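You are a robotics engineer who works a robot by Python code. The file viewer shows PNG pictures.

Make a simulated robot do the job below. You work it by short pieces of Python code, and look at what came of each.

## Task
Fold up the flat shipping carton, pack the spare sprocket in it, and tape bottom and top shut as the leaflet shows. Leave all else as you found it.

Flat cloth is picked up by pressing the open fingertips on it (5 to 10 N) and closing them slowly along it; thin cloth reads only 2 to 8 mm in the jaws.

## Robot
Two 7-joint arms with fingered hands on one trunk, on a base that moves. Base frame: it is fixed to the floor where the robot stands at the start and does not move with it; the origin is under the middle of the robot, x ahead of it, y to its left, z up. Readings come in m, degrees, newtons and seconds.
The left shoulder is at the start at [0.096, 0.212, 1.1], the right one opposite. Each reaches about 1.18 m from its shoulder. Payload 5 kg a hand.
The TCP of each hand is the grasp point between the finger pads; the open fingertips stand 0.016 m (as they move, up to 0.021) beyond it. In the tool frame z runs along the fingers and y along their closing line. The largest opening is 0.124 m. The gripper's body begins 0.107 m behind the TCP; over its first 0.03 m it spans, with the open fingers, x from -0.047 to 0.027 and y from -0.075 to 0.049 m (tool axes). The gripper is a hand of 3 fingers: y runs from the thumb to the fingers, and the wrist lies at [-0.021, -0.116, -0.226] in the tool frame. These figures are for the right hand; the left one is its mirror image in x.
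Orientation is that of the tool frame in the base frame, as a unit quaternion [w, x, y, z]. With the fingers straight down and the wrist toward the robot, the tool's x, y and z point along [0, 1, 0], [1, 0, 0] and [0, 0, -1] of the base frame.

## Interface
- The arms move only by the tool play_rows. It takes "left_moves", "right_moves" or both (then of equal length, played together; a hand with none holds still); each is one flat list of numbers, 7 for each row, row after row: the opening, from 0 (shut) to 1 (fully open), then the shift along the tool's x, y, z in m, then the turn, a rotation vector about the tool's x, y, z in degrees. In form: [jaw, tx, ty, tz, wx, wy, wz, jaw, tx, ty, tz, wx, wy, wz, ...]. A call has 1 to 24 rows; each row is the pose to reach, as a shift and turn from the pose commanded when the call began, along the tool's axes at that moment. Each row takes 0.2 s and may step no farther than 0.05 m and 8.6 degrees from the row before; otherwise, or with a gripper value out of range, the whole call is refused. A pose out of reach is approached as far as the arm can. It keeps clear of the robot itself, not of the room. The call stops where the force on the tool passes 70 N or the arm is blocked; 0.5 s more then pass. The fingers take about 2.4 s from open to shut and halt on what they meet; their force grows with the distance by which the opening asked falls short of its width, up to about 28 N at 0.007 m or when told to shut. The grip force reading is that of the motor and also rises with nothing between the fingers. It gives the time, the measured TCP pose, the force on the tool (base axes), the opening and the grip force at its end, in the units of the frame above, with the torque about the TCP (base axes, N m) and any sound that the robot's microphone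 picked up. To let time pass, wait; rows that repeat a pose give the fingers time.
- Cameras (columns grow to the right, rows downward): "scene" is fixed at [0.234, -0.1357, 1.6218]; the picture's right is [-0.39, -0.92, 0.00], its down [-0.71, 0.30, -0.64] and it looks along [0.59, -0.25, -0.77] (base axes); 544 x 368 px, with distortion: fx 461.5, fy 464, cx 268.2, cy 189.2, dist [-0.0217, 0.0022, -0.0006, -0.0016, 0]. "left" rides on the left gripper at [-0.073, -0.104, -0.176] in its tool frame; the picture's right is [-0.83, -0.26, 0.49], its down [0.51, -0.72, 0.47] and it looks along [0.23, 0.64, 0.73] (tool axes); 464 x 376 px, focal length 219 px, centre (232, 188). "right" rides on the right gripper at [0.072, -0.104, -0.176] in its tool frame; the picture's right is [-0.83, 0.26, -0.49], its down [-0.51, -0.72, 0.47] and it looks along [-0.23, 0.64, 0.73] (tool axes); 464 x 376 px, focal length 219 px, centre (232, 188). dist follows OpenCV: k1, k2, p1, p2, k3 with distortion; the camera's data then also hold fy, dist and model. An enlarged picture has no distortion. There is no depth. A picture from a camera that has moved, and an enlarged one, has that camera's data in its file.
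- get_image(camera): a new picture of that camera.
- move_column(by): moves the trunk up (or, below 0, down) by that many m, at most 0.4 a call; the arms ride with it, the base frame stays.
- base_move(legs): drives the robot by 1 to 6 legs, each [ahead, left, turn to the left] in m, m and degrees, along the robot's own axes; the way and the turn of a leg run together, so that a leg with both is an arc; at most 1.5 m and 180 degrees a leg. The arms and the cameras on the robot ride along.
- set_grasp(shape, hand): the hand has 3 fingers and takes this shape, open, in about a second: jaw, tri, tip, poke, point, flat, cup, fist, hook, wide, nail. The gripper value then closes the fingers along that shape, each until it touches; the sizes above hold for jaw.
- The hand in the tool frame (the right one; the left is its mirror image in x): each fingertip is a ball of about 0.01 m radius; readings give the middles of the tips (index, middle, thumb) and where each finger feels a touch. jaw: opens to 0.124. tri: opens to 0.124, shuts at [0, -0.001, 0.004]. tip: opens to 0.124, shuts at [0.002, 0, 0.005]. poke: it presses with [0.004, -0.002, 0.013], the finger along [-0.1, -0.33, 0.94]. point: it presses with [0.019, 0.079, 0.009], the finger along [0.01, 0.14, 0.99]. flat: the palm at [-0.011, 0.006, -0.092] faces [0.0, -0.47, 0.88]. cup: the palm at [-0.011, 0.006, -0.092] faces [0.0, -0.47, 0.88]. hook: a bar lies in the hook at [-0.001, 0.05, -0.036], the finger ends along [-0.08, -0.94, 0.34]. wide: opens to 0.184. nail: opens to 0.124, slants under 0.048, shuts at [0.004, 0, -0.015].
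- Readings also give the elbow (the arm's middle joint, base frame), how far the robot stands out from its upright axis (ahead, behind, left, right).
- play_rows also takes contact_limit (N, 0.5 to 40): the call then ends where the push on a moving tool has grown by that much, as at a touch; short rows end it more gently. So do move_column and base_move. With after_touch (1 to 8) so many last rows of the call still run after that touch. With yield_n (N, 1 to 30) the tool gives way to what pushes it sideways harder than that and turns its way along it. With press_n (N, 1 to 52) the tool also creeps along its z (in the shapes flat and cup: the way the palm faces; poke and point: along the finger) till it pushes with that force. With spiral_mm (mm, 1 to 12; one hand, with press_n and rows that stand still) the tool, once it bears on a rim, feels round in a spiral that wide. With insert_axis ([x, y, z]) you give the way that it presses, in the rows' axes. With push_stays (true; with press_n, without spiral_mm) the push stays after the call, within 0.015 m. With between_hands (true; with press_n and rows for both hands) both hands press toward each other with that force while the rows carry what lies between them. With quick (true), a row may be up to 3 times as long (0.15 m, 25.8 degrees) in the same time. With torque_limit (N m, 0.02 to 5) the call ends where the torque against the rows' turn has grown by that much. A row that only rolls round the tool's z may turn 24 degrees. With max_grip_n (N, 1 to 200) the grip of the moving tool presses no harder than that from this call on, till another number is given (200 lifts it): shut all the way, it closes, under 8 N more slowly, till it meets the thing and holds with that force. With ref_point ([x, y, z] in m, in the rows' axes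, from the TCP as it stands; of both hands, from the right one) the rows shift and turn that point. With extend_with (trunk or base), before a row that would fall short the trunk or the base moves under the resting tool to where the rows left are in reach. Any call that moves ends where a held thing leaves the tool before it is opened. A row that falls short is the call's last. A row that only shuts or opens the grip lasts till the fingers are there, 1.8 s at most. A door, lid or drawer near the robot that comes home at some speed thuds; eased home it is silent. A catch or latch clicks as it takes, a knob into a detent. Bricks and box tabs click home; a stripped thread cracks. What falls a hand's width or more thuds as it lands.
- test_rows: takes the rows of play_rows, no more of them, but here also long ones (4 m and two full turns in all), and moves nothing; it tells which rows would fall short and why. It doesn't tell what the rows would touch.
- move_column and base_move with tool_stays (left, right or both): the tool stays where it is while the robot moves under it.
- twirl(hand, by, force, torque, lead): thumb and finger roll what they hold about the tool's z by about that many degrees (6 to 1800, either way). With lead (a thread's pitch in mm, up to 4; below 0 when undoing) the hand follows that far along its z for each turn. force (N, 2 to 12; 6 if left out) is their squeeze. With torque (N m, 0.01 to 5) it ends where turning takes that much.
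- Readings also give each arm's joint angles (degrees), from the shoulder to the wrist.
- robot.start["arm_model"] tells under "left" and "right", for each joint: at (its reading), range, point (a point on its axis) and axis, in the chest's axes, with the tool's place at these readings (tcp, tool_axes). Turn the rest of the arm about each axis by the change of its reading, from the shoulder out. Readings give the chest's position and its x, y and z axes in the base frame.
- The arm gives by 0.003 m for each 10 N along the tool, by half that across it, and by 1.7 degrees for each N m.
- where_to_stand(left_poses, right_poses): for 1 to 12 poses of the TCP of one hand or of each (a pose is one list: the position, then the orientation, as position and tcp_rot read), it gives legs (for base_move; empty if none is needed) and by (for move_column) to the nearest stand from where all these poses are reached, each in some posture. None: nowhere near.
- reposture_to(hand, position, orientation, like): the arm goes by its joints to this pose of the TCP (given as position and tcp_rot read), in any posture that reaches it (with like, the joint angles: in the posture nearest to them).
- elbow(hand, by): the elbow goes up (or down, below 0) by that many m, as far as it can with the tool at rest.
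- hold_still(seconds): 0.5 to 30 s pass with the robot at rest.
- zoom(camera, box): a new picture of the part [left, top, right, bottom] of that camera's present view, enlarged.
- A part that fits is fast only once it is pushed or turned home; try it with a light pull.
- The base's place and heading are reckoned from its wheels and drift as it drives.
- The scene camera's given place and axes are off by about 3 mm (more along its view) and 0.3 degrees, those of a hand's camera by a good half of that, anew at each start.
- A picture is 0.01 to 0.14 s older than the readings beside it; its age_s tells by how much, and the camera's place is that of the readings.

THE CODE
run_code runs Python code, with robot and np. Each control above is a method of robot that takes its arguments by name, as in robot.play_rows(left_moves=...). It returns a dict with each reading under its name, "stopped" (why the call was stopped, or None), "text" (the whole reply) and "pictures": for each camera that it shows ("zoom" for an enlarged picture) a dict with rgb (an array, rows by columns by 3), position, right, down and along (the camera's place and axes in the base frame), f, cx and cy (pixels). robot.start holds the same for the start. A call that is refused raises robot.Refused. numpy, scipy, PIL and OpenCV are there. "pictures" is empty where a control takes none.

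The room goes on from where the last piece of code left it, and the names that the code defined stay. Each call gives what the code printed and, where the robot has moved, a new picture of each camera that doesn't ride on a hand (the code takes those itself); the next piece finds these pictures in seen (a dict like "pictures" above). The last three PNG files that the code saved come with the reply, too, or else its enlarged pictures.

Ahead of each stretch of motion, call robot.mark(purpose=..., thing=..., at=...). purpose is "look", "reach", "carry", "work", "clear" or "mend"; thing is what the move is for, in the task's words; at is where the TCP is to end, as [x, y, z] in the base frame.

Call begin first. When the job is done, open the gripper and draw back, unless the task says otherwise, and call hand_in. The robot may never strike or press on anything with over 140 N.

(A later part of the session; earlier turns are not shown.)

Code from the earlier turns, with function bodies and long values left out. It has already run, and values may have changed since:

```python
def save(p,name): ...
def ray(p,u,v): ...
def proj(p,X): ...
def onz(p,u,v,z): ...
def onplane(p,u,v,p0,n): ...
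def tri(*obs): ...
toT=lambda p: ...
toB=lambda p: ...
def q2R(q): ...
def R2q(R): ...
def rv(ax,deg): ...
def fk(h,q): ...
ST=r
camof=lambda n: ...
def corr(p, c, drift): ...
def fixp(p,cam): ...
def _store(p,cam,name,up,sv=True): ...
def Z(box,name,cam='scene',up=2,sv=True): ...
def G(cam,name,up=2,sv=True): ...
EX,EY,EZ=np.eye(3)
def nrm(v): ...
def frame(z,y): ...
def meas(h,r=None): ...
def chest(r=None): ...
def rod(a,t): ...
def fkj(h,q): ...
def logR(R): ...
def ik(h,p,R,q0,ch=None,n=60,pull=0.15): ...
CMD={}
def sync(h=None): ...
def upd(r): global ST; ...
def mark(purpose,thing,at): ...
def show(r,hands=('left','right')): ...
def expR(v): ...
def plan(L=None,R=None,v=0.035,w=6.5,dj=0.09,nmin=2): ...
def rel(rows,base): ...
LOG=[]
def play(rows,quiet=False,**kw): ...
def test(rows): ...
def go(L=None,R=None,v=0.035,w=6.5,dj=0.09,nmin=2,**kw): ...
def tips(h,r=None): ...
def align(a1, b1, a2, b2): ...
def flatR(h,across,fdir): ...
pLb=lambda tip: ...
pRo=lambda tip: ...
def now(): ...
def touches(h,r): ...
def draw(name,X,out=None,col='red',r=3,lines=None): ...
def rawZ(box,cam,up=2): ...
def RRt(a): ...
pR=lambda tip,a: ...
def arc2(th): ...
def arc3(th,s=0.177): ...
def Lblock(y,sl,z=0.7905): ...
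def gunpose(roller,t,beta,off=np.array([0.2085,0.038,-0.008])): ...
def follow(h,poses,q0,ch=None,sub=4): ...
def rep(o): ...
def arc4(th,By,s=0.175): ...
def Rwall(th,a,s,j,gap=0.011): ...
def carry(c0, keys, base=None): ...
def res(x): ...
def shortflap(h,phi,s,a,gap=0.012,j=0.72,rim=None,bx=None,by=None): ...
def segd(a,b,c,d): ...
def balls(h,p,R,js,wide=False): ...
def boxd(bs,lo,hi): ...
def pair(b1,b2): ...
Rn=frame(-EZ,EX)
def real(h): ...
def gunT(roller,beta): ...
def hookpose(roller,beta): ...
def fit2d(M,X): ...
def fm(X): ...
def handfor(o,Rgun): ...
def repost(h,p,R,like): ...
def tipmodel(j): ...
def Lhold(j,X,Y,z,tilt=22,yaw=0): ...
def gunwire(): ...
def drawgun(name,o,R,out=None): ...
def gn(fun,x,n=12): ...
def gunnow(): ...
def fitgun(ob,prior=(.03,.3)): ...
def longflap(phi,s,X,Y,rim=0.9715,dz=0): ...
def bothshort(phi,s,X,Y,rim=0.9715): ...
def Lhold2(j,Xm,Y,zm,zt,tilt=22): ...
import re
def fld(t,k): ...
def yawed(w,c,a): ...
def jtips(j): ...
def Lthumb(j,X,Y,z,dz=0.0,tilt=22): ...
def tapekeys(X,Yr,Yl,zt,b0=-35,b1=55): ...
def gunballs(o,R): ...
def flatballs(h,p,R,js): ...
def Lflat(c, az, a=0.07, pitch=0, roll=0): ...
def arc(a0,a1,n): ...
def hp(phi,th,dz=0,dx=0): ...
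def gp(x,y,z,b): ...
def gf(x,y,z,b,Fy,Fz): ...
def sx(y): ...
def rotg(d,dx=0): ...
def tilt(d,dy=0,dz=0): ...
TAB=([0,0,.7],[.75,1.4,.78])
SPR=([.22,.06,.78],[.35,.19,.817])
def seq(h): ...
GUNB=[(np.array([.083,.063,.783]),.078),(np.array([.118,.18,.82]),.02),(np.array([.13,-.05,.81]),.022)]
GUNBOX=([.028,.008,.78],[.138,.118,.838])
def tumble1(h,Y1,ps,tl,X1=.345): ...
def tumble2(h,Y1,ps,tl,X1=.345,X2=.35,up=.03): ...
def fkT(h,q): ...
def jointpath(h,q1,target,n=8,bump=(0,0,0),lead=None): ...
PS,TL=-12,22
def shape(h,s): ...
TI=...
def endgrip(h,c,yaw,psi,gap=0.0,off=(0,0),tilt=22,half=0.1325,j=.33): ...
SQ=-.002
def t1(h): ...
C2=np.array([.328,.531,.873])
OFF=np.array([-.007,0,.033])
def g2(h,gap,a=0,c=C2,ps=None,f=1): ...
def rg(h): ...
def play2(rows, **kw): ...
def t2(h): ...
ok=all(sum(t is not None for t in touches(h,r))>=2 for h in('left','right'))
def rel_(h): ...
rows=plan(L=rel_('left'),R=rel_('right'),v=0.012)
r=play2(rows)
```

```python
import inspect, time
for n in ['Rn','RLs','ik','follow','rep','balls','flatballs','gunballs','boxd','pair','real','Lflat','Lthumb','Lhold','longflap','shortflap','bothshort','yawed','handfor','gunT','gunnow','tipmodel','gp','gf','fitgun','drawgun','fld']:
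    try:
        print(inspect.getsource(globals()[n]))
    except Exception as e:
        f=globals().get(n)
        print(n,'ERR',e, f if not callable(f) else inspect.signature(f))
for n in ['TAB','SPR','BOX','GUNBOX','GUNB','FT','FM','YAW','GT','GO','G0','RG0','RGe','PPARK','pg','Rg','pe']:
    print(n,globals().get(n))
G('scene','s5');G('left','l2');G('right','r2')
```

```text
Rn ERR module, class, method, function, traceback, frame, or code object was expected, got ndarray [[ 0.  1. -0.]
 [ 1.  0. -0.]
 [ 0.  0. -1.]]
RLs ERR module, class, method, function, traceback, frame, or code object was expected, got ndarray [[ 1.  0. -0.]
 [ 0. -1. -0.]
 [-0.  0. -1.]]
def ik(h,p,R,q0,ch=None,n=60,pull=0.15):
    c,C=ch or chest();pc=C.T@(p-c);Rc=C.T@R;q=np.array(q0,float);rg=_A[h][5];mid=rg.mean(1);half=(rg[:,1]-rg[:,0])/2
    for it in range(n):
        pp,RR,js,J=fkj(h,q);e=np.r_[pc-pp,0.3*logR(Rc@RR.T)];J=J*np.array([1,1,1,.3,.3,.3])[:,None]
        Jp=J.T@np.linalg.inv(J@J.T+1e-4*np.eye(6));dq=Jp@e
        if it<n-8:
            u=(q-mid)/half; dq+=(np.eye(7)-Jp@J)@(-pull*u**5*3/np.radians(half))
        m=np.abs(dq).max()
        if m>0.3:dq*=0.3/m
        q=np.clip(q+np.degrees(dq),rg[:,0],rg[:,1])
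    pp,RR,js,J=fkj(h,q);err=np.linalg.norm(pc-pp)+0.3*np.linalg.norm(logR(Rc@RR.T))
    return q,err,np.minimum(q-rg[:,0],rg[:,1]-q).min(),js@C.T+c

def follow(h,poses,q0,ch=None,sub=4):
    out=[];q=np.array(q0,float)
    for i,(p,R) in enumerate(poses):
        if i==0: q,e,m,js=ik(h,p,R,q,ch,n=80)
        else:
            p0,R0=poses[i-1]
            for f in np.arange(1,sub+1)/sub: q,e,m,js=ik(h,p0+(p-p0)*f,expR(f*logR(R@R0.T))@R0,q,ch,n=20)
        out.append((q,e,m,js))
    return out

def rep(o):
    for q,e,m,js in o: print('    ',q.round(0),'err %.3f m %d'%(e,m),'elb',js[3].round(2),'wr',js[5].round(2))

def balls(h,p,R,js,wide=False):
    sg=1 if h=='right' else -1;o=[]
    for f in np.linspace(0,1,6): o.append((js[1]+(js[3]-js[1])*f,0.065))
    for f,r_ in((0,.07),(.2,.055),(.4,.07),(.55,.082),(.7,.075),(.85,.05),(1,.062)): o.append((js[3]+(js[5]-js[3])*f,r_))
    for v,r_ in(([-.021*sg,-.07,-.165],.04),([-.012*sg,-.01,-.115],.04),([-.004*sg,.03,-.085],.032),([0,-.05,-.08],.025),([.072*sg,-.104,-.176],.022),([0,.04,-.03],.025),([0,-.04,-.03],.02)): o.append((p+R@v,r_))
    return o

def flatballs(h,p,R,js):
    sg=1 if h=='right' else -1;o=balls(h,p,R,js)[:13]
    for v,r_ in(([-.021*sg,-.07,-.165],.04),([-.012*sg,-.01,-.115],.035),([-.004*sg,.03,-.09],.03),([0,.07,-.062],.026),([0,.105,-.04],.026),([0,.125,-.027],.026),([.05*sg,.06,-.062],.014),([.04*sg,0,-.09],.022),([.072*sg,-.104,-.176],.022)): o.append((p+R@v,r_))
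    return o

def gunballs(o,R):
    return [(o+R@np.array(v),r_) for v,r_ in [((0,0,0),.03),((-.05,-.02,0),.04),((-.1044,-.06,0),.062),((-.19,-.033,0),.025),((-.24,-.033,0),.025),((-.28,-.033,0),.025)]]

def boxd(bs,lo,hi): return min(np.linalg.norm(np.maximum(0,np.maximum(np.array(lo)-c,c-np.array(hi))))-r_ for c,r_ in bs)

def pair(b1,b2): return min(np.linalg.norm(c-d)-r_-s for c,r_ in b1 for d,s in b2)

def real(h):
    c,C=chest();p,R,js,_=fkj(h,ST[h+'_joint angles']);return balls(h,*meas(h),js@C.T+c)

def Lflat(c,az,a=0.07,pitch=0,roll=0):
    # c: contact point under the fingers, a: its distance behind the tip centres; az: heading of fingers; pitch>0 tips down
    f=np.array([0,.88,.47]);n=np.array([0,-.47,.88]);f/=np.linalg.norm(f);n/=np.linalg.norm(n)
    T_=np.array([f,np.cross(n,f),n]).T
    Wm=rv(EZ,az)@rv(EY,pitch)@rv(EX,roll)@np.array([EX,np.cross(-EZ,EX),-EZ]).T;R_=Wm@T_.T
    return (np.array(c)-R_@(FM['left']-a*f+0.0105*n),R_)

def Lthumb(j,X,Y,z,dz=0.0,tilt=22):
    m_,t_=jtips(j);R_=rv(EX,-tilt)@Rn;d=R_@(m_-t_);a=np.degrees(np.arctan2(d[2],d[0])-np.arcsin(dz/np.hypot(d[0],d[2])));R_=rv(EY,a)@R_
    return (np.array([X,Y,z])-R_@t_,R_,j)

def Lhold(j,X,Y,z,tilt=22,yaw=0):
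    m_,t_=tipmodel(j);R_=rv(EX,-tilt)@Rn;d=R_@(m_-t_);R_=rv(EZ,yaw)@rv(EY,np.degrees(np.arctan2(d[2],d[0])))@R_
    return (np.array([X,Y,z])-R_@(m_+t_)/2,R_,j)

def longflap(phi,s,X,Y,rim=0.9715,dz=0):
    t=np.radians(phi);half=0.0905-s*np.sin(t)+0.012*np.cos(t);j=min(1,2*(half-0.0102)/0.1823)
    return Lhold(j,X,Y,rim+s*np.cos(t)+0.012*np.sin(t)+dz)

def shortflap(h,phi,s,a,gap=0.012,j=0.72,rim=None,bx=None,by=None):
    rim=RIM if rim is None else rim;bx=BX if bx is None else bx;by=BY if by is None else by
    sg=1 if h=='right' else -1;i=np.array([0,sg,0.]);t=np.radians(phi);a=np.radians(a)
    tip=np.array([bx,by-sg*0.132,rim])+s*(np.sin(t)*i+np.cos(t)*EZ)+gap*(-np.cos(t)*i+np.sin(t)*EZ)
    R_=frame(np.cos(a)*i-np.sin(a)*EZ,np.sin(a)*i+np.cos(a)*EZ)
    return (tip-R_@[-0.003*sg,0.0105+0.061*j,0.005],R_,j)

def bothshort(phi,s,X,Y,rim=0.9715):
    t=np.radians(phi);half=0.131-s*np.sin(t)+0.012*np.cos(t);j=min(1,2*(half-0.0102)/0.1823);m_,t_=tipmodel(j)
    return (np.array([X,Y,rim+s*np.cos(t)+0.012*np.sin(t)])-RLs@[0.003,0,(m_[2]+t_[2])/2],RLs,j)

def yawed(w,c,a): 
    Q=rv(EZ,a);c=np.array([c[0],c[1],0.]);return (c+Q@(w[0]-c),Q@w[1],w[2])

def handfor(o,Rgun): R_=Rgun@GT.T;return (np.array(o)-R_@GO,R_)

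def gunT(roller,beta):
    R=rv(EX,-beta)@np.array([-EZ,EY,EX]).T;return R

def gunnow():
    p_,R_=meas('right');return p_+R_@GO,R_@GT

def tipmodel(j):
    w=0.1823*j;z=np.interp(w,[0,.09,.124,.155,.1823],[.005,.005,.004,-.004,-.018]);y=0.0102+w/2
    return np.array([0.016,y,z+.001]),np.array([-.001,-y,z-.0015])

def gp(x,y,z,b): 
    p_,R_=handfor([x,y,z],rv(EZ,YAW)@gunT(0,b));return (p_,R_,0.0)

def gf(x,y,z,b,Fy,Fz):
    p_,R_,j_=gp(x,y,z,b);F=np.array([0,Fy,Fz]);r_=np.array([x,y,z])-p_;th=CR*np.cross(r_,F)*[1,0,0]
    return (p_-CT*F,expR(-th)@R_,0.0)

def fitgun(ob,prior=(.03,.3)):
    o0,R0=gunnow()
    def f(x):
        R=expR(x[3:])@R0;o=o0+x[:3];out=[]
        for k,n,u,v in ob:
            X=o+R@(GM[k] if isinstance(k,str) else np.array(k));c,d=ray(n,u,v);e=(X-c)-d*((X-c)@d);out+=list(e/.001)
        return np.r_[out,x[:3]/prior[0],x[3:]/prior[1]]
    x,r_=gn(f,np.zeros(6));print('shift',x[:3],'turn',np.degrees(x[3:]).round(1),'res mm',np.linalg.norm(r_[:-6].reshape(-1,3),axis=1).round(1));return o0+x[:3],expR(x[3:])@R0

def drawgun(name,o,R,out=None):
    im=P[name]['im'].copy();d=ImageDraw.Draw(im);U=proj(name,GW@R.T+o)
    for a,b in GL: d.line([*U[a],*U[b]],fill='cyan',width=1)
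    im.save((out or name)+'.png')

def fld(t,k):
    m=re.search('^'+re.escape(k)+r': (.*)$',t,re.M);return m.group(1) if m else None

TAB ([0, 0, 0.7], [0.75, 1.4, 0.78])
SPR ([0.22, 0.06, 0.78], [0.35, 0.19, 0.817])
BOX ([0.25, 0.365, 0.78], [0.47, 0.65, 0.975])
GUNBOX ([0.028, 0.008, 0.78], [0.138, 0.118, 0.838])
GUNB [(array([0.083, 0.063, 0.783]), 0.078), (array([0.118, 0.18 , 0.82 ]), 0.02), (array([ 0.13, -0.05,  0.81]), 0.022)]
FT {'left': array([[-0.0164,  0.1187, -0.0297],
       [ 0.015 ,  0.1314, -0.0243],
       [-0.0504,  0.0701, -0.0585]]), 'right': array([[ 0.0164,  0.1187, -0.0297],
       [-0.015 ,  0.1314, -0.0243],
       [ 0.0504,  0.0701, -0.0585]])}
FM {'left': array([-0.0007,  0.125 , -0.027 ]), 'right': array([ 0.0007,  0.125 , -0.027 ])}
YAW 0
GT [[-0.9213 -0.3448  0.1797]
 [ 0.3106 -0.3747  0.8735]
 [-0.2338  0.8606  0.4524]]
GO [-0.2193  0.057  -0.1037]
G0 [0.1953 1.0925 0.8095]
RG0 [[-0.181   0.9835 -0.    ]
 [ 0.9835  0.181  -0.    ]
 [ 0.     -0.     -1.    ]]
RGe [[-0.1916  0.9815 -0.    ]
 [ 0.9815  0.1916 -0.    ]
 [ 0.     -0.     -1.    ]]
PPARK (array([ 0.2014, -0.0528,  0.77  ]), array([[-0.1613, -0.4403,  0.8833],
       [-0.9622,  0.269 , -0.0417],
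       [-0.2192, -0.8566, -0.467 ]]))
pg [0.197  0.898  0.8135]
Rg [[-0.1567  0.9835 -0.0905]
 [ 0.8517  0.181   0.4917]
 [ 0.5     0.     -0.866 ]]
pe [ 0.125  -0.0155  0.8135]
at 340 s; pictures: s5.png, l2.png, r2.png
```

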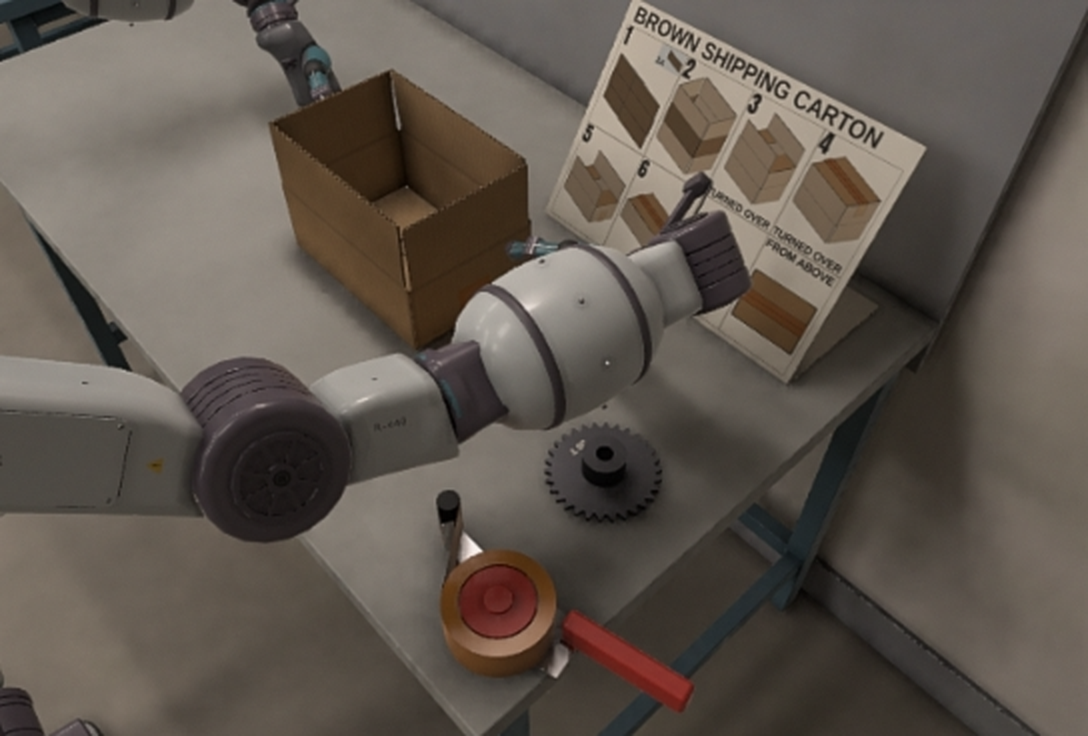

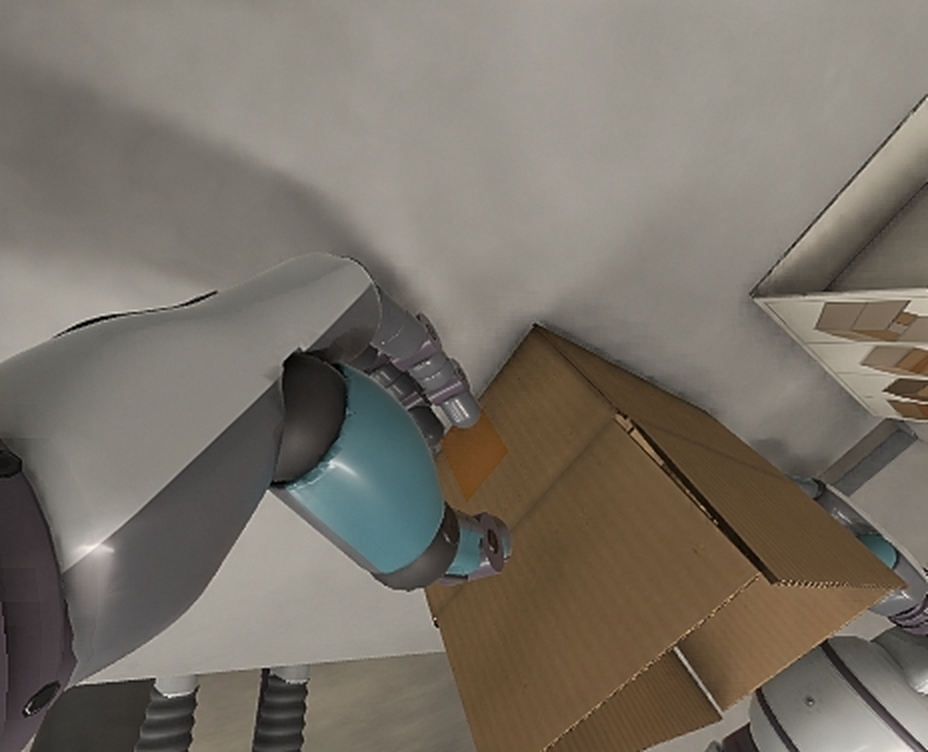

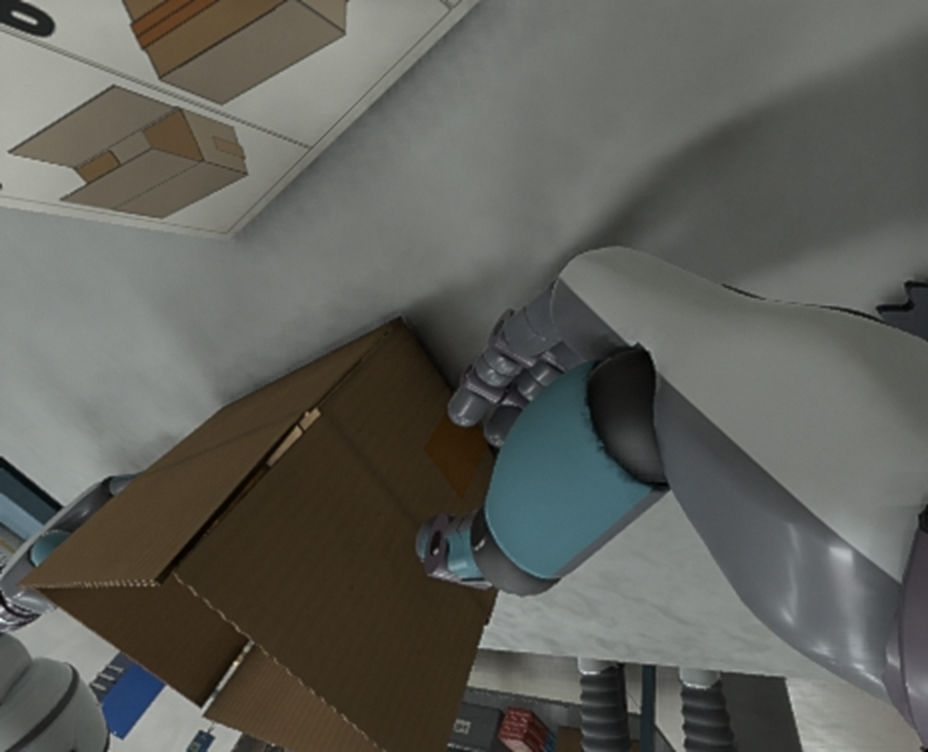

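```python
np.set_printoptions(precision=4,suppress=True)
print('far-left bottom',onz('l2',534,324,0.78),' far-right bottom',onz('r2',402,317,0.78),'near-right bottom',onz('s5',416,347,.78),'near-left bottom',onz('s5',299,245,.78))
print('far flap top-left',tri(('l2',778,583),('r2',22,583),('s5',392,71)))
print('far flap top-right',tri(('l2',903,586),('r2',160,584),('s5',527,160)))
print('left short top far',tri(('l2',757,577),('s5',390,72)))
print('right short top far',tri(('r2',176,573),('s5',526,164)))
print('near flap top right',tri(('l2',722,717),('s5',400,229)))
print('near flap top left',tri(('r2',203,714),('s5',270,123)))
for n,(u,v) in dict(nl=(192,172),nr=(458,384),fr=(718,247),fl=(443,62)).items(): print(n,onz('s4',u,v,0.975))
print(onz('s4',217,296,.884),onz('s4',478,516,.884))
print('rim far-left',tri(('l2',617,415),('s5',400,130)), onplane('l2',617,415,[0,0,.884],EZ),onplane('r2',318,410,[0,0,.884],EZ))
Z([125,25,275,175],'s6',up=2)
print(ST.keys())
print(chest())
```

```text
far-left bottom [0.4272 0.6574 0.78  ]  far-right bottom [0.4281 0.3971 0.78  ] near-right bottom [0.2464 0.4098 0.78  ] near-left bottom [0.2434 0.6656 0.78  ]
far flap top-left (array([0.4231, 0.655 , 0.9722]), array([0.0018, 0.0018, 0.0008]))
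far flap top-right (array([0.4221, 0.3997, 0.972 ]), array([0.0024, 0.0007, 0.0021]))
left short top far (array([0.4206, 0.6586, 0.9697]), array([0.0006, 0.0006]))
right short top far (array([0.4214, 0.3985, 0.9682]), array([0.0007, 0.0007]))
near flap top right (array([0.2456, 0.4039, 0.9716]), array([0.0001, 0.0001]))
near flap top left (array([0.2469, 0.6647, 0.9715]), array([0.0003, 0.0003]))
nl [0.245  0.6592 0.975 ]
nr [0.2454 0.405  0.975 ]
fr [0.4204 0.3997 0.975 ]
fl [0.4209 0.6537 0.975 ]
[0.2426 0.6651 0.884 ] [0.2433 0.4021 0.884 ]
rim far-left (array([0.4252, 0.6603, 0.8797]), array([0., 0.])) [0.4268 0.6667 0.884 ] [0.4276 0.3884 0.884 ]
dict_keys(['stopped', 'text', 'time', 'left_position', 'left_tcp_rot', 'left_wrist_force', 'left_moment', 'left_width', 'left_gripper_force', 'left_shape', 'left_fingertips', 'left_joint angles', 'left_elbow', 'right_position', 'right_tcp_rot', 'right_wrist_force', 'right_moment', 'right_width', 'right_gripper_force', 'right_shape', 'right_fingertips', 'right_joint angles', 'right_elbow', 'trunk travel left (down, up)', 'robot x, y, heading', 'stands out', 'chest position', 'chest axes', 'cut short', 'pictures', "left joints allow a turn about the tool's z of", "right joints allow a turn about the tool's z of", 'left_touch', 'stopped in row 8 (left hand)', 'right_touch', 'stopped in row 8 (right hand)', 'stopped in row 10 (right hand)', 'left_mean force', 'right_mean force', 'stopped in row 4 (right hand)', 'stopped in row 5 (left hand)', 'stopped in row 4 (left hand)', 'stopped in row 11 (left hand)', 'stopped in row 6 (left hand)', 'heard'])
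(array([-0.42  ,  0.5709,  1.3107]), array([[ 0.9348,  0.0206,  0.3545],
       [-0.0193,  0.9998, -0.0073],
       [-0.3546, -0.    ,  0.935 ]]))
at 340 s; pictures: s6.png
```

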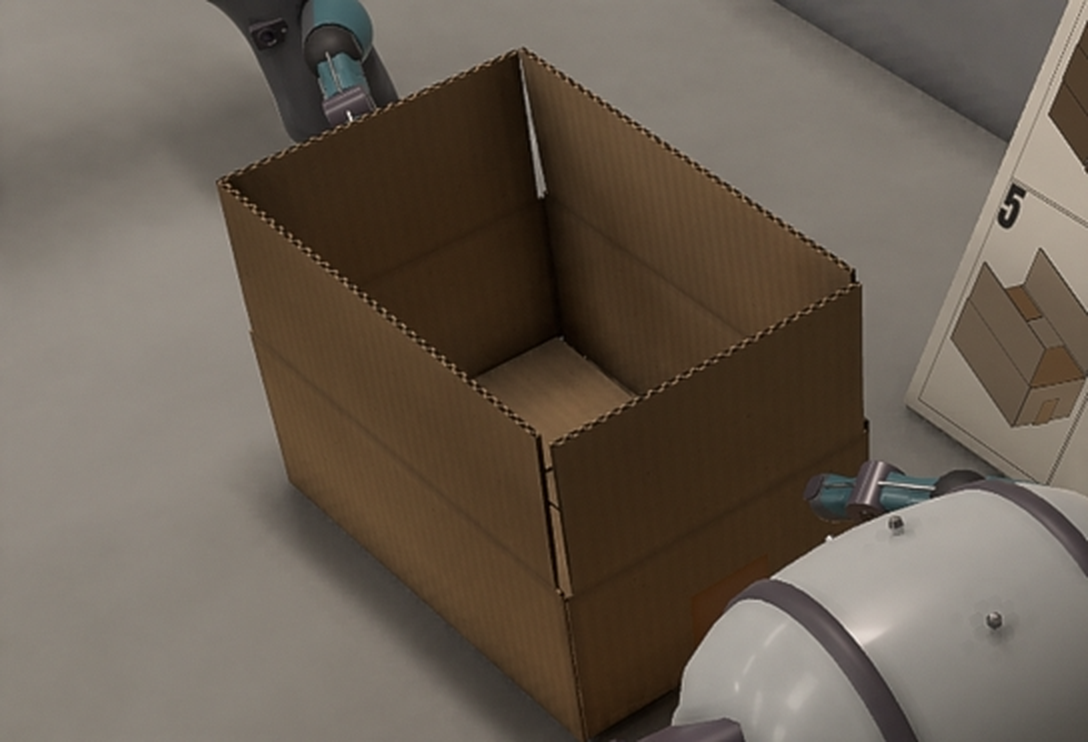

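```python
CX,CY=0.3355,0.531
def flapboxes(out=0.0):
    return [([CX-.093-out,CY-.131,.78],[CX-.089,CY+.131,.975]),([CX+.089,CY-.131,.78],[CX+.093+out,CY+.131,.975]),([CX-.09,CY-.1335,.78],[CX+.09,CY-.1295,.972]),([CX-.09,CY+.1295,.78],[CX+.09,CY+.1335,.972])]
def each(bs,boxes): return np.array([min(boxd([b],*bx) for bx in boxes) for b in bs])
print('right elbow',toT(ST['right_elbow']),'left',toT(ST['left_elbow']))
for yaw in (0,30,50,70,90):
  for tilt in (0,7):
    R_=rv(EZ,yaw)@rv(EY,tilt)@Rn
    p_=np.array([CX,CY,0.819])
    for q0 in ([35,10,20,80,0,-30,0],[35,45,40,80,-30,-30,0]):
        q,e,m,js=ik('right',p_,R_,q0)
        d=each(balls('right',p_,R_,js),flapboxes())
        print(yaw,tilt,q.round(0),'e%.3f m%d'%(e,m),'elb',js[3].round(2),'wr',js[5].round(2),'arm',(d[6:13]*1000).round().astype(int),'hand',(d[13:]*1000).round().astype(int))
for t in LOG[::-1][:400:12]:
    print(fld(t,'time'),fld(t,'right_joint angles'),fld(t,'right_elbow'))
```

```text
right elbow [-0.0338  0.1998  1.0452] left [-0.0129  1.0198  1.1363]
0 0 [ 54.  14. -38.  92.  10. -80.  37.] e0.000 m35 elb [-0.12  0.26  0.93] wr [0.22 0.51 1.04] arm [324 257 163  97  56  41  11] hand [-19  39  27  14   1  24  29]
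0 0 [ 55.  15. -39.  92.  10. -80.  38.] e0.000 m35 elb [-0.12  0.25  0.93] wr [0.22 0.51 1.04] arm [324 257 163  96  56  41  11] hand [-19  39  27  14   1  24  29]
0 7 [ 59.  15. -41.  87.  17. -84.  37.] e0.000 m31 elb [-0.1   0.25  0.95] wr [0.25 0.51 1.06] arm [300 232 137  72  35  31  20] hand [ 3 45 17 24 10 21 33]
0 7 [ 59.  15. -41.  87.  17. -84.  38.] e0.000 m31 elb [-0.1   0.25  0.95] wr [0.25 0.51 1.06] arm [300 232 137  72  35  31  20] hand [ 3 45 17 24 10 21 33]
30 0 [ 57.  20. -40.  89.  33. -69.   7.] e0.000 m42 elb [-0.11  0.21  0.95] wr [0.25 0.45 1.04] arm [332 261 161  88  39  25   8] hand [ 0 46 29 21 17 29 34]
30 0 [ 58.  20. -41.  89.  34. -69.   8.] e0.000 m43 elb [-0.11  0.21  0.96] wr [0.25 0.45 1.04] arm [333 261 161  88  39  25   8] hand [ 0 46 29 21 17 29 34]
30 7 [ 62.  20. -44.  85.  37. -74.   9.] e0.000 m40 elb [-0.08  0.22  0.98] wr [0.27 0.47 1.06] arm [305 234 136  65  23  24  23] hand [19 39 20 29 12 26 38]
30 7 [ 63.  20. -45.  85.  38. -74.   9.] e0.000 m41 elb [-0.08  0.21  0.98] wr [0.27 0.47 1.06] arm [306 235 136  65  23  25  23] hand [19 39 20 29 12 26 38]
50 0 [ 62.  23. -44.  84.  52. -65. -15.] e0.000 m45 elb [-0.09  0.19  0.98] wr [0.28 0.43 1.04] arm [324 252 151  76  26  14  14] hand [21 46 35 32 13 38 43]
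50 0 [ 63.  23. -45.  84.  53. -65. -15.] e0.000 m46 elb [-0.09  0.19  0.99] wr [0.28 0.43 1.04] arm [325 252 151  77  26  14  14] hand [21 46 35 32 13 38 43]
50 7 [ 67.  22. -49.  80.  53. -70. -12.] e0.000 m44 elb [-0.06  0.2   1.01] wr [0.3  0.45 1.06] arm [299 228 129  57  15  24  34] hand [35 37 28 38 13 36 46]
50 7 [ 67.  22. -50.  80.  53. -70. -12.] e0.000 m45 elb [-0.06  0.2   1.01] wr [0.3  0.45 1.06] arm [300 229 129  58  16  25  34] hand [35 37 28 38 13 36 46]
70 0 [ 69.  24. -51.  76.  71. -66. -38.] e0.000 m47 elb [-0.06  0.18  1.02] wr [0.32 0.42 1.04] arm [306 235 135  62  17  20  12] hand [18 41 43 47  0 50 55]
70 0 [ 69.  24. -51.  76.  71. -66. -38.] e0.000 m47 elb [-0.06  0.18  1.02] wr [0.32 0.42 1.04] arm [306 235 135  62  17  20  12] hand [18 41 43 47  0 50 55]
70 7 [ 73.  23. -56.  74.  69. -70. -34.] e0.000 m45 elb [-0.04  0.19  1.04] wr [0.33 0.44 1.06] arm [287 217 119  49  13  33  32] hand [38 36 40 50  9 49 57]
70 7 [ 73.  23. -56.  74.  69. -70. -34.] e0.000 m45 elb [-0.04  0.19  1.04] wr [0.33 0.44 1.06] arm [287 216 119  49  13  33  32] hand [38 36 40 50  9 49 57]
90 0 [ 76.  23. -59.  67.  86. -71. -61.] e0.000 m43 elb [-0.03  0.19  1.06] wr [0.36 0.42 1.04] arm [279 209 113  46  15  26  12] hand [21 37 53 55  4 64 69]
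90 0 [ 76.  23. -58.  67.  86. -71. -62.] e0.000 m43 elb [-0.03  0.2   1.06] wr [0.36 0.42 1.04] arm [279 209 112  45  14  26  12] hand [21 37 53 55  4 64 69]
90 7 [ 79.  22. -63.  67.  82. -73. -57.] e0.000 m42 elb [-0.01  0.2   1.07] wr [0.36 0.44 1.06] arm [269 200 105  41  17  38  33] hand [30 37 53 64 14 61 69]
90 7 [ 78.  22. -62.  67.  82. -73. -57.] e0.000 m41 elb [-0.02  0.2   1.07] wr [0.36 0.44 1.06] arm [269 199 104  40  16  38  33] hand [30 37 53 64 14 61 69]
339.9 [71.9, 19.4, -13.4, 39.6, 67.8, -104.6, 61.9] [0.6987, -0.1001, 1.0452]
308.3 [30.1, 21.7, 41.9, 107.0, 35.8, -109.7, 164.8] [0.5668, 0.1522, 0.8798]
281.1 [69.6, 5.1, -54.8, 88.4, -5.3, -53.7, 126.8] [0.8303, -0.0569, 1.0047]
244.2 [34.2, 29.3, 1.5, 107.2, 74.1, -23.8, 77.1] [0.5432, 0.1054, 0.9075]
211.5 [34.3, 29.3, 1.5, 107.3, 73.9, -23.9, 77.3] [0.5422, 0.1037, 0.9071]
178.1 [34.5, 29.2, 1.6, 107.5, 73.7, -24.1, 77.6] [0.5434, 0.1028, 0.9053]
140.5 [34.5, 29.2, 1.6, 107.5, 73.6, -24.1, 77.7] [0.5442, 0.1051, 0.9049]
104.5 [53.5, 0.0, -56.8, 88.1, 15.8, -60.9, 60.2] [0.8384, 0.0549, 0.911]
65.2 [43.1, 38.2, -30.6, 90.9, 103.4, -71.1, 103.7] [0.4011, 0.0106, 0.9576]
22.1 [59.9, 47.0, -50.6, 100.9, 54.7, -96.4, 129.9] [0.376, -0.0627, 1.0472]
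at 340 s; pictures: none, as the robot has not moved
```

```python
BOX=([CX-.094,CY-.134,.78],[CX+.094,CY+.134,.975]);LEAF=([.53,.05,.78],[.75,.49,1.1])
SP=np.array([0.285,0.125,0.0])
print(onz('s5',604,452,.816))
Rs=lambda yaw:rv(EZ,yaw)@rv(EY,3)@Rn
def tipballs(h,p,R,j,wide=False):
    sg=1 if h=='right' else -1
    if wide: m_,t_=tipmodel(j);y=m_[1];z=m_[2]
    else: y=.0105+.061*j;z=.005
    return [(p+R@np.array(v),.011) for v in ([.009*sg,y,z],[-.016*sg,y,z],[0,-y,z-.002])]
def chk(h,rows,q0=None,boxes=None,wide=False,step=1):
    q0=ST[h+'_joint angles'] if q0 is None else q0
    rr=rows[::step]+([rows[-1]] if (len(rows)-1)%step else [])
    o=follow(h,[(x[0],x[1]) for x in rr],q0,sub=2);out=[]
    for x,(q,e,m,js) in zip(rr,o):
        b=balls(h,x[0],x[1],js)+tipballs(h,x[0],x[1],x[2],wide);out.append(b)
        print(x[0].round(3),q.round(0),'e%.3f m%d'%(e,m),'elb%.2f'%js[3][2],' '.join('%s %d'%(k,1000*min(boxd(b,*bx) for bx in (v if isinstance(v,list) else [v]))) for k,v in (boxes or dict(box=BOX,tab=TAB,spr=SPR,leaf=LEAF,gun=GUNBOX)).items()))
    return o,out
tR=(np.array([SP[0],SP[1],0.875]),Rs(15));tL=(np.array([CX,CY+.01,1.02]),Rn)
qR=ik('right',*tR,[50,25,-20,85,20,-60,30])[0];qL=ik('left',*tL,[60,25,-40,85,20,-60,30])[0];print(qR,qL)
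wR=[(p,R_,j) for (p,R_),j in zip(jointpath('right',qR,tR,8,bump=(0,-.02,.03)),np.linspace(.42,.62,8))]
wL=[(p,R_,j) for (p,R_),j in zip(jointpath('left',qL,tL,8,bump=(0,.06,.06)),np.linspace(.42,.62,8))]
rowsA=plan(L=wL,R=wR,v=.045,w=8);print(len(rowsA['left']))
chk('right',rowsA['right'],step=2);chk('left',rowsA['left'],step=2);test(rowsA);
```

```text
[0.2846 0.1255 0.816 ]
[ 51.0944  54.5557 -28.7625  92.6339  58.5426 -63.3446   2.6729] [ 92.7581  26.6616 -73.3714  98.1895  40.7701 -85.954   67.1089]
16
[0.366 0.33  0.876] [ 80.  31. -55.  41. 105. -90.  62.] e0.000 m25 elb1.10 box 50 tab 36 spr 54 leaf 39 gun 144
[0.365 0.269 0.886] [ 81.  38. -58.  48. 103. -84.  55.] e0.000 m31 elb1.12 box 109 tab 54 spr 51 leaf 65 gun 166
[0.359 0.216 0.888] [ 80.  44. -59.  56.  99. -77.  47.] e0.000 m38 elb1.13 box 160 tab 58 spr 29 leaf 93 gun 184
[0.35  0.175 0.887] [ 79.  50. -60.  63.  93. -71.  39.] e0.000 m44 elb1.14 box 200 tab 61 spr 30 leaf 99 gun 193
[0.338 0.146 0.884] [ 78.  54. -60.  70.  87. -65.  32.] e0.000 m50 elb1.15 box 230 tab 65 spr 32 leaf 111 gun 165
[0.323 0.129 0.881] [ 76.  58. -61.  78.  81. -59.  25.] e0.000 m55 elb1.16 box 250 tab 69 spr 33 leaf 127 gun 140
[0.305 0.122 0.878] [ 74.  62. -61.  85.  74. -54.  18.] e0.000 m58 elb1.16 box 238 tab 73 spr 36 leaf 150 gun 117
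[0.288 0.124 0.875] [ 72.  64. -61.  92.  69. -50.  12.] e0.000 m52 elb1.17 box 228 tab 76 spr 39 leaf 174 gun 98
[0.285 0.125 0.875] [ 71.  65. -60.  93.  67. -50.  11.] e0.000 m51 elb1.17 box 228 tab 76 spr 39 leaf 178 gun 95
[0.362 0.725 0.881] [ 79.  33. -61.  51. 109. -84.  70.] e0.000 m31 elb1.10 box 42 tab 41 spr 518 leaf 264 gun 632
[0.339 0.729 0.916] [ 84.  37. -67.  59. 106. -86.  68.] e0.000 m29 elb1.14 box 45 tab 81 spr 527 leaf 281 gun 630
[0.321 0.714 0.932] [ 91.  38. -75.  67. 102. -84.  66.] e0.000 m30 elb1.17 box 28 tab 102 spr 516 leaf 266 gun 611
[0.314 0.692 0.942] [ 96.  38. -82.  75.  95. -81.  65.] e0.000 m33 elb1.21 box 5 tab 113 spr 497 leaf 230 gun 586
[0.315 0.662 0.951] [100.  36. -86.  81.  86. -79.  66.] e0.000 m36 elb1.23 box -11 tab 127 spr 471 leaf 213 gun 559
[0.322 0.627 0.965] [103.  34. -89.  87.  75. -77.  68.] e0.000 m38 elb1.25 box -25 tab 148 spr 440 leaf 186 gun 529
[0.33  0.586 0.987] [104.  31. -90.  93.  63. -76.  72.] e0.000 m38 elb1.26 box -11 tab 180 spr 409 leaf 154 gun 499
[0.335 0.547 1.015] [105.  29. -90.  98.  51. -77.  75.] e0.000 m37 elb1.26 box 22 tab 217 spr 387 leaf 139 gun 475
[0.336 0.541 1.02 ] [105.  28. -89.  98.  49. -78.  75.] e0.000 m37 elb1.26 box 28 tab 223 spr 385 leaf 137 gun 471
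test 16 rows: every row is in reach
left fingertips at the last pose, as now bent (base frame): [[1.147, -0.368, 1.016], [1.17, -0.361, 1.016], [1.132, -0.299, 1.017]]
right fingertips at the last pose, as now bent (base frame): [[0.76, -0.448, 0.87], [0.741, -0.462, 0.87], [0.714, -0.396, 0.875]]
at 340 s; pictures: scene
```

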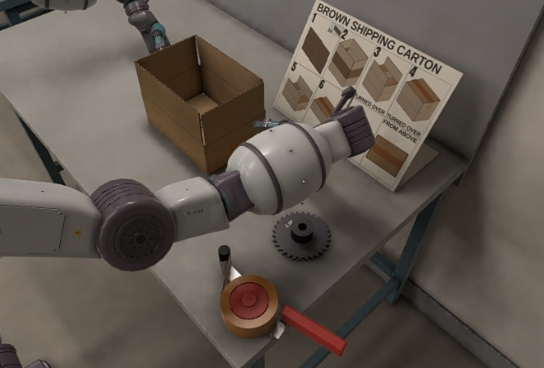

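```python
PL=[(.364,.732,.905),(.361,.737,.945),(.356,.728,.985),(.35,.70,1.018),(.345,.66,1.033),(.34,.615,1.034),(.337,.57,1.028),(CX,CY+.01,1.02)]
wL=[(np.array(p),w_[1],w_[2]) for p,w_ in zip(PL,wL)]
PR=[(.364,.305,.885),(.358,.262,.895),(.347,.222,.90),(.334,.187,.90),(.32,.16,.897),(.305,.14,.892),(.292,.129,.884),(SP[0],SP[1],.875)]
wR=[(np.array(p),w_[1],w_[2]) for p,w_ in zip(PR,wR)]
rowsA=plan(L=wL,R=wR,v=.045,w=8);print(len(rowsA['left']))
o1,b1=chk('right',rowsA['right'],step=2);o2,b2=chk('left',rowsA['left'],step=2);print([round(pair(a,b),3) for a,b in zip(b1,b2)]);r=test(rowsA)
```

```text
16
[0.366 0.335 0.876] [ 80.  31. -55.  41. 105. -89.  62.] e0.000 m25 elb1.10 box 45 tab 36 spr 57 leaf 39 gun 143
[0.363 0.297 0.887] [ 80.  38. -58.  52. 103. -82.  58.] e0.000 m32 elb1.12 box 81 tab 55 spr 58 leaf 67 gun 164
[0.354 0.246 0.898] [ 80.  45. -60.  61.  98. -76.  51.] e0.000 m39 elb1.13 box 129 tab 68 spr 51 leaf 98 gun 189
[0.34  0.202 0.9  ] [ 79.  51. -61.  69.  92. -70.  44.] e0.000 m45 elb1.15 box 172 tab 74 spr 38 leaf 109 gun 200
[0.325 0.168 0.898] [ 78.  56. -61.  76.  86. -64.  36.] e0.000 m50 elb1.16 box 209 tab 78 spr 42 leaf 123 gun 165
[0.308 0.143 0.893] [ 76.  60. -62.  83.  80. -59.  28.] e0.000 m55 elb1.17 box 235 tab 81 spr 44 leaf 142 gun 133
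[0.293 0.13  0.885] [ 74.  63. -62.  88.  74. -54.  20.] e0.000 m55 elb1.17 box 235 tab 79 spr 42 leaf 162 gun 109
[0.286 0.125 0.876] [ 72.  65. -62.  92.  69. -50.  12.] e0.000 m51 elb1.17 box 228 tab 77 spr 40 leaf 176 gun 96
[0.285 0.125 0.875] [ 71.  65. -61.  93.  68. -50.  11.] e0.000 m51 elb1.17 box 228 tab 76 spr 39 leaf 178 gun 95
[0.366 0.724 0.878] [ 79.  32. -61.  50. 109. -84.  69.] e0.000 m31 elb1.10 box 42 tab 38 spr 518 leaf 262 gun 633
[0.363 0.733 0.912] [ 86.  33. -67.  51. 106. -87.  65.] e0.000 m27 elb1.14 box 50 tab 78 spr 532 leaf 271 gun 642
[0.359 0.735 0.961] [ 94.  35. -76.  58. 103. -88.  61.] e0.000 m27 elb1.19 box 52 tab 130 spr 543 leaf 274 gun 648
[0.353 0.715 1.005] [102.  36. -83.  67.  99. -86.  61.] e0.000 m29 elb1.24 box 37 tab 177 spr 535 leaf 250 gun 635
[0.347 0.674 1.03 ] [107.  35. -87.  76.  91. -83.  62.] e0.000 m32 elb1.28 box 16 tab 207 spr 506 leaf 217 gun 602
[0.341 0.624 1.034] [109.  33. -90.  84.  81. -79.  66.] e0.000 m35 elb1.29 box 22 tab 217 spr 462 leaf 171 gun 555
[0.337 0.574 1.029] [109.  30. -91.  92.  67. -77.  72.] e0.000 m38 elb1.29 box 26 tab 221 spr 416 leaf 142 gun 505
[0.336 0.544 1.021] [107.  28. -91.  97.  52. -77.  76.] e0.000 m38 elb1.27 box 28 tab 223 spr 388 leaf 138 gun 475
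[0.336 0.541 1.02 ] [105.  28. -90.  98.  49. -77.  76.] e0.000 m37 elb1.26 box 28 tab 223 spr 385 leaf 137 gun 471
[np.float64(0.293), np.float64(0.293), np.float64(0.293), np.float64(0.293), np.float64(0.293), np.float64(0.293), np.float64(0.293), np.float64(0.293), np.float64(0.291)]
test 16 rows: every row is in reach
left fingertips at the last pose, as now bent (base frame): [[1.147, -0.368, 1.016], [1.17, -0.361, 1.016], [1.132, -0.299, 1.017]]
right fingertips at the last pose, as now bent (base frame): [[0.76, -0.448, 0.87], [0.741, -0.462, 0.87], [0.714, -0.396, 0.875]]
at 340 s; pictures: scene
```

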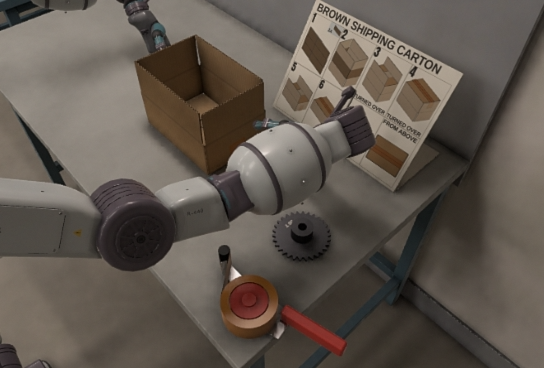

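```python
mark('reach','spare sprocket',tR[0])
r=play(rowsA)
G('right','r3');G('left','l3');G('scene','s7')
```

```text
t 344.1 stopped: None {"left joints allow a turn about the tool's z of": [210.0, -120.0], "right joints allow a turn about the tool's z of": [230.0, -170.0]}
  left [0.3352 0.5413 1.021 ] dev [-0.3  0.3  1. ] [ 0.2 -0.   0.2] F [-0.1  0.4  0.5] M [ 0.01  0.01 -0.03] w 0.0779 g 0.1 q [ 114   28 -101   98   54  -71   81]
  right [0.2855 0.1245 0.8764] dev [ 0.5 -0.5  1.4] [ 0.1 -0.  -0.1] F [ 0.2  0.3 -0.2] M [ 0.02 -0.02  0.01] w 0.0758 g 0.1 q [ 47  48 -18  92  54 -70  -2]
at 344 s; pictures: scene, r3.png, l3.png, s7.png
```

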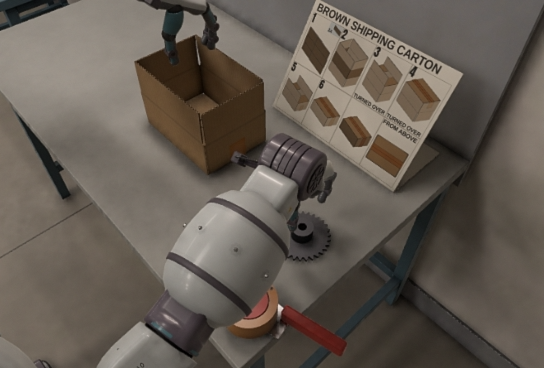

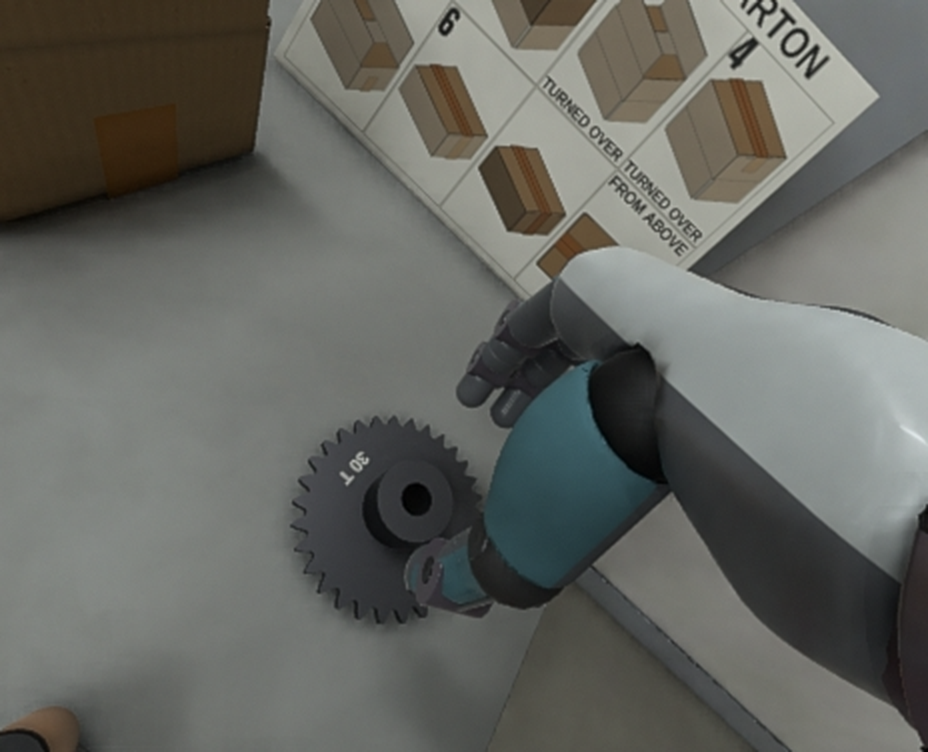

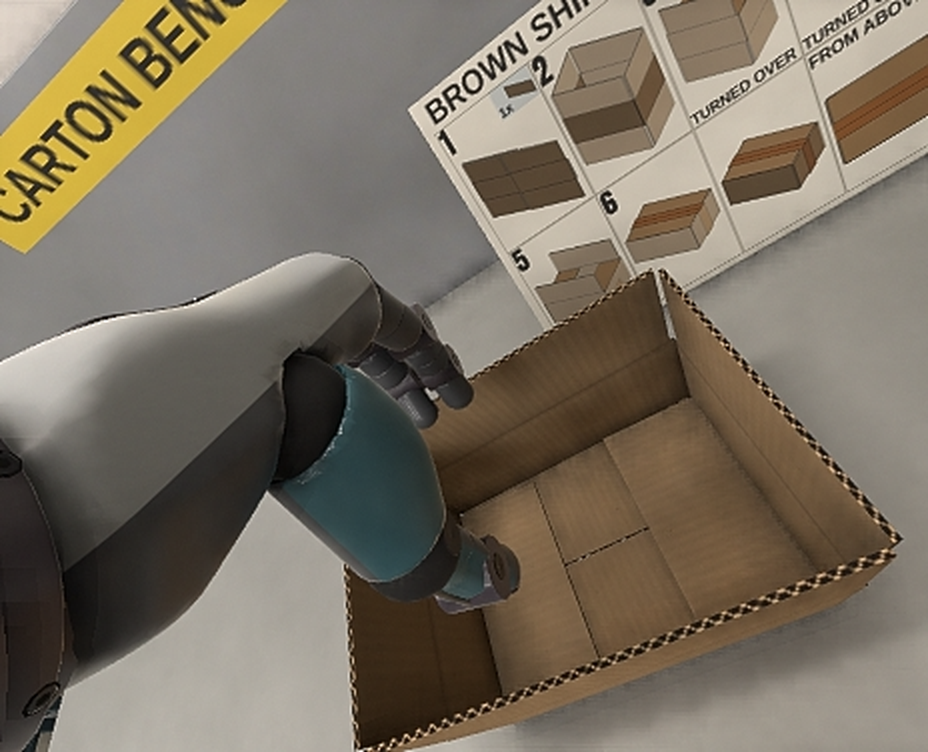

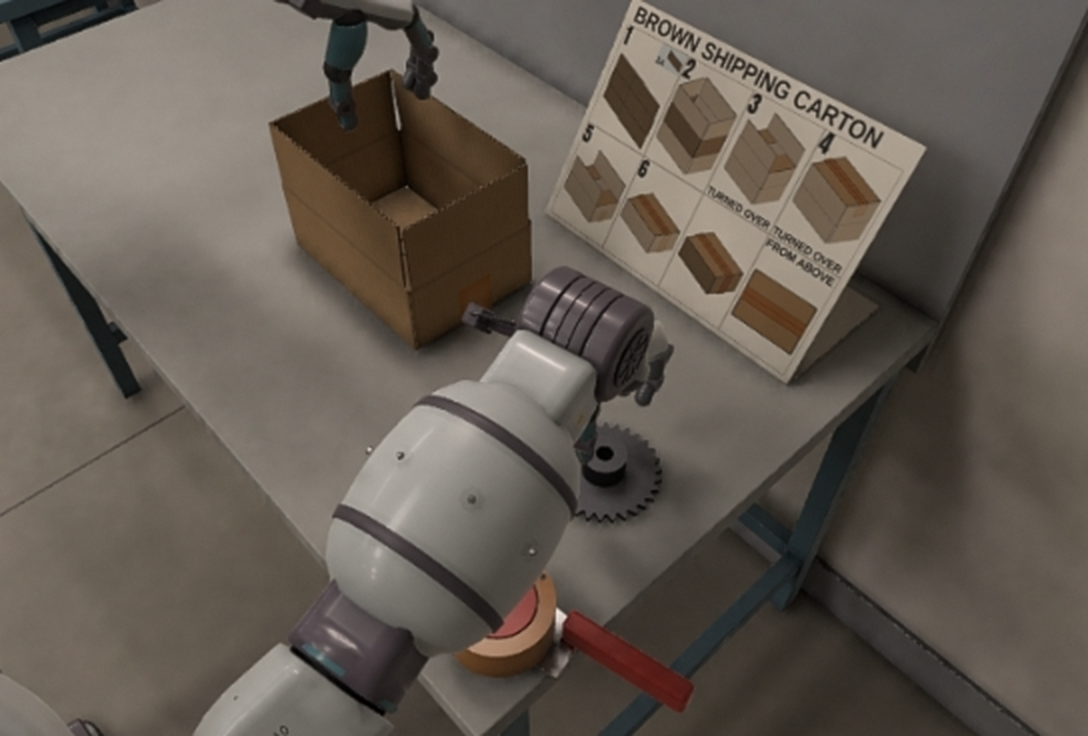

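```python
X_,e_=tri(('r3',416,498),('s7',605,453));print(X_,e_)
for u,v in ((378,497),(453,500),(415,459),(417,544)): print(onz('r3',u,v,X_[2]))
print('plate',[onz('r3',u,v,.787).round(4) for u,v in ((291,510),(390,415),(385,624))])
print('floor',onz('l3',567,564,.789),onz('l3',649,529,.789),onz('l3',691,398,.789))
print(tri(('l3',691,398),('s7',531,280)))
Z([265,60,405,200],'s8',up=2)
print(toT(ST['right_elbow']))
```

```text
[0.2863 0.1251 0.8133] [0.0003 0.0003]
[0.2717 0.1432 0.8133]
[0.302  0.1055 0.8133]
[0.3052 0.1402 0.8133]
[0.2665 0.1088 0.8133]
plate [array([0.2424, 0.1745, 0.787 ]), array([0.3311, 0.1702, 0.787 ]), array([0.23  , 0.0915, 0.787 ])]
floor [0.3347 0.568  0.789 ] [0.3331 0.4901 0.789 ] [0.4207 0.3988 0.789 ]
(array([0.4244, 0.3976, 0.7842]), array([0.0014, 0.0014]))
[-0.2362  0.0102  1.0207]
at 344 s; pictures: s8.png
```

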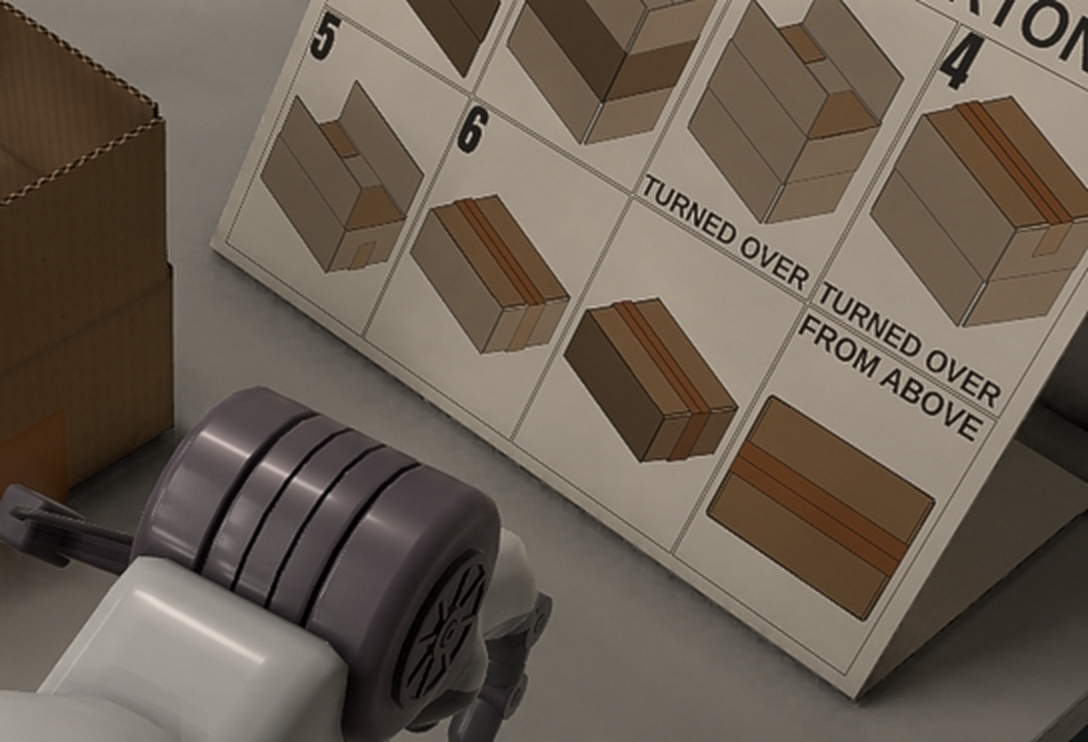

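```python
HUB=np.array([0.2862,0.1250,0.8065]);Rp=Rs(15);pp=HUB-Rp@[-.0035,-.001,0];pp[2]=0.806
def Lspread(j,z):
    m_,t_=tipmodel(j);return (np.array([CX-.001,CY-.004,z])-Rn@[0,0,(m_[2]+t_[2])/2],Rn,j)
mark('reach','carton top flaps',Lspread(.62,.96)[0]);shape('left','wide')
mark('reach','spare sprocket',pp)
r=go(L=[Lspread(.72,1.005),Lspread(.62,.985),Lspread(.62,.96)],R=[(pp+[0,0,.04],Rp,.6),(pp+[0,0,.02],Rp,.56),(pp,Rp,.53)],v=.025,dj=.075)
print(tips('left').round(4),tips('right').round(4));G('right','r4');G('left','l4')
```

```text
t 347.8 stopped: stopped in row 8 (left hand): the held thing left the tool; the commanded pose is now the measured one {"left joints allow a turn about the tool's z of": [210.0, -120.0], "right joints allow a turn about the tool's z of": [220.0, -160.0], 'stopped in row 8 (left hand)': 'the held thing left the tool; the commanded pose is now the measured one'}
  left [0.3335 0.5242 0.9717] dev [0. 0. 0.] [0. 0. 0.] F [0.6 0.3 0.3] M [ 0.05  0.01 -0.03] w 0.109 g 18.5 q [ 110   25 -101   94   56  -69   80]
  right [0.2865 0.1284 0.8058] dev [0. 0. 0.] [0. 0. 0.] F [ 0.   0.  -0.6] M [ 0.    0.04 -0.01] w 0.0657 g 0.0 q [ 44  45 -19  88  52 -64  -4]
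[[0.3829 0.5172 0.9608]
 [0.3907 0.5401 0.9611]
 [0.2879 0.524  0.9676]] [[0.3253 0.1462 0.7987]
 [0.331  0.1253 0.7982]
 [0.2444 0.1171 0.8041]]
at 348 s; pictures: scene, r4.png, l4.png
```

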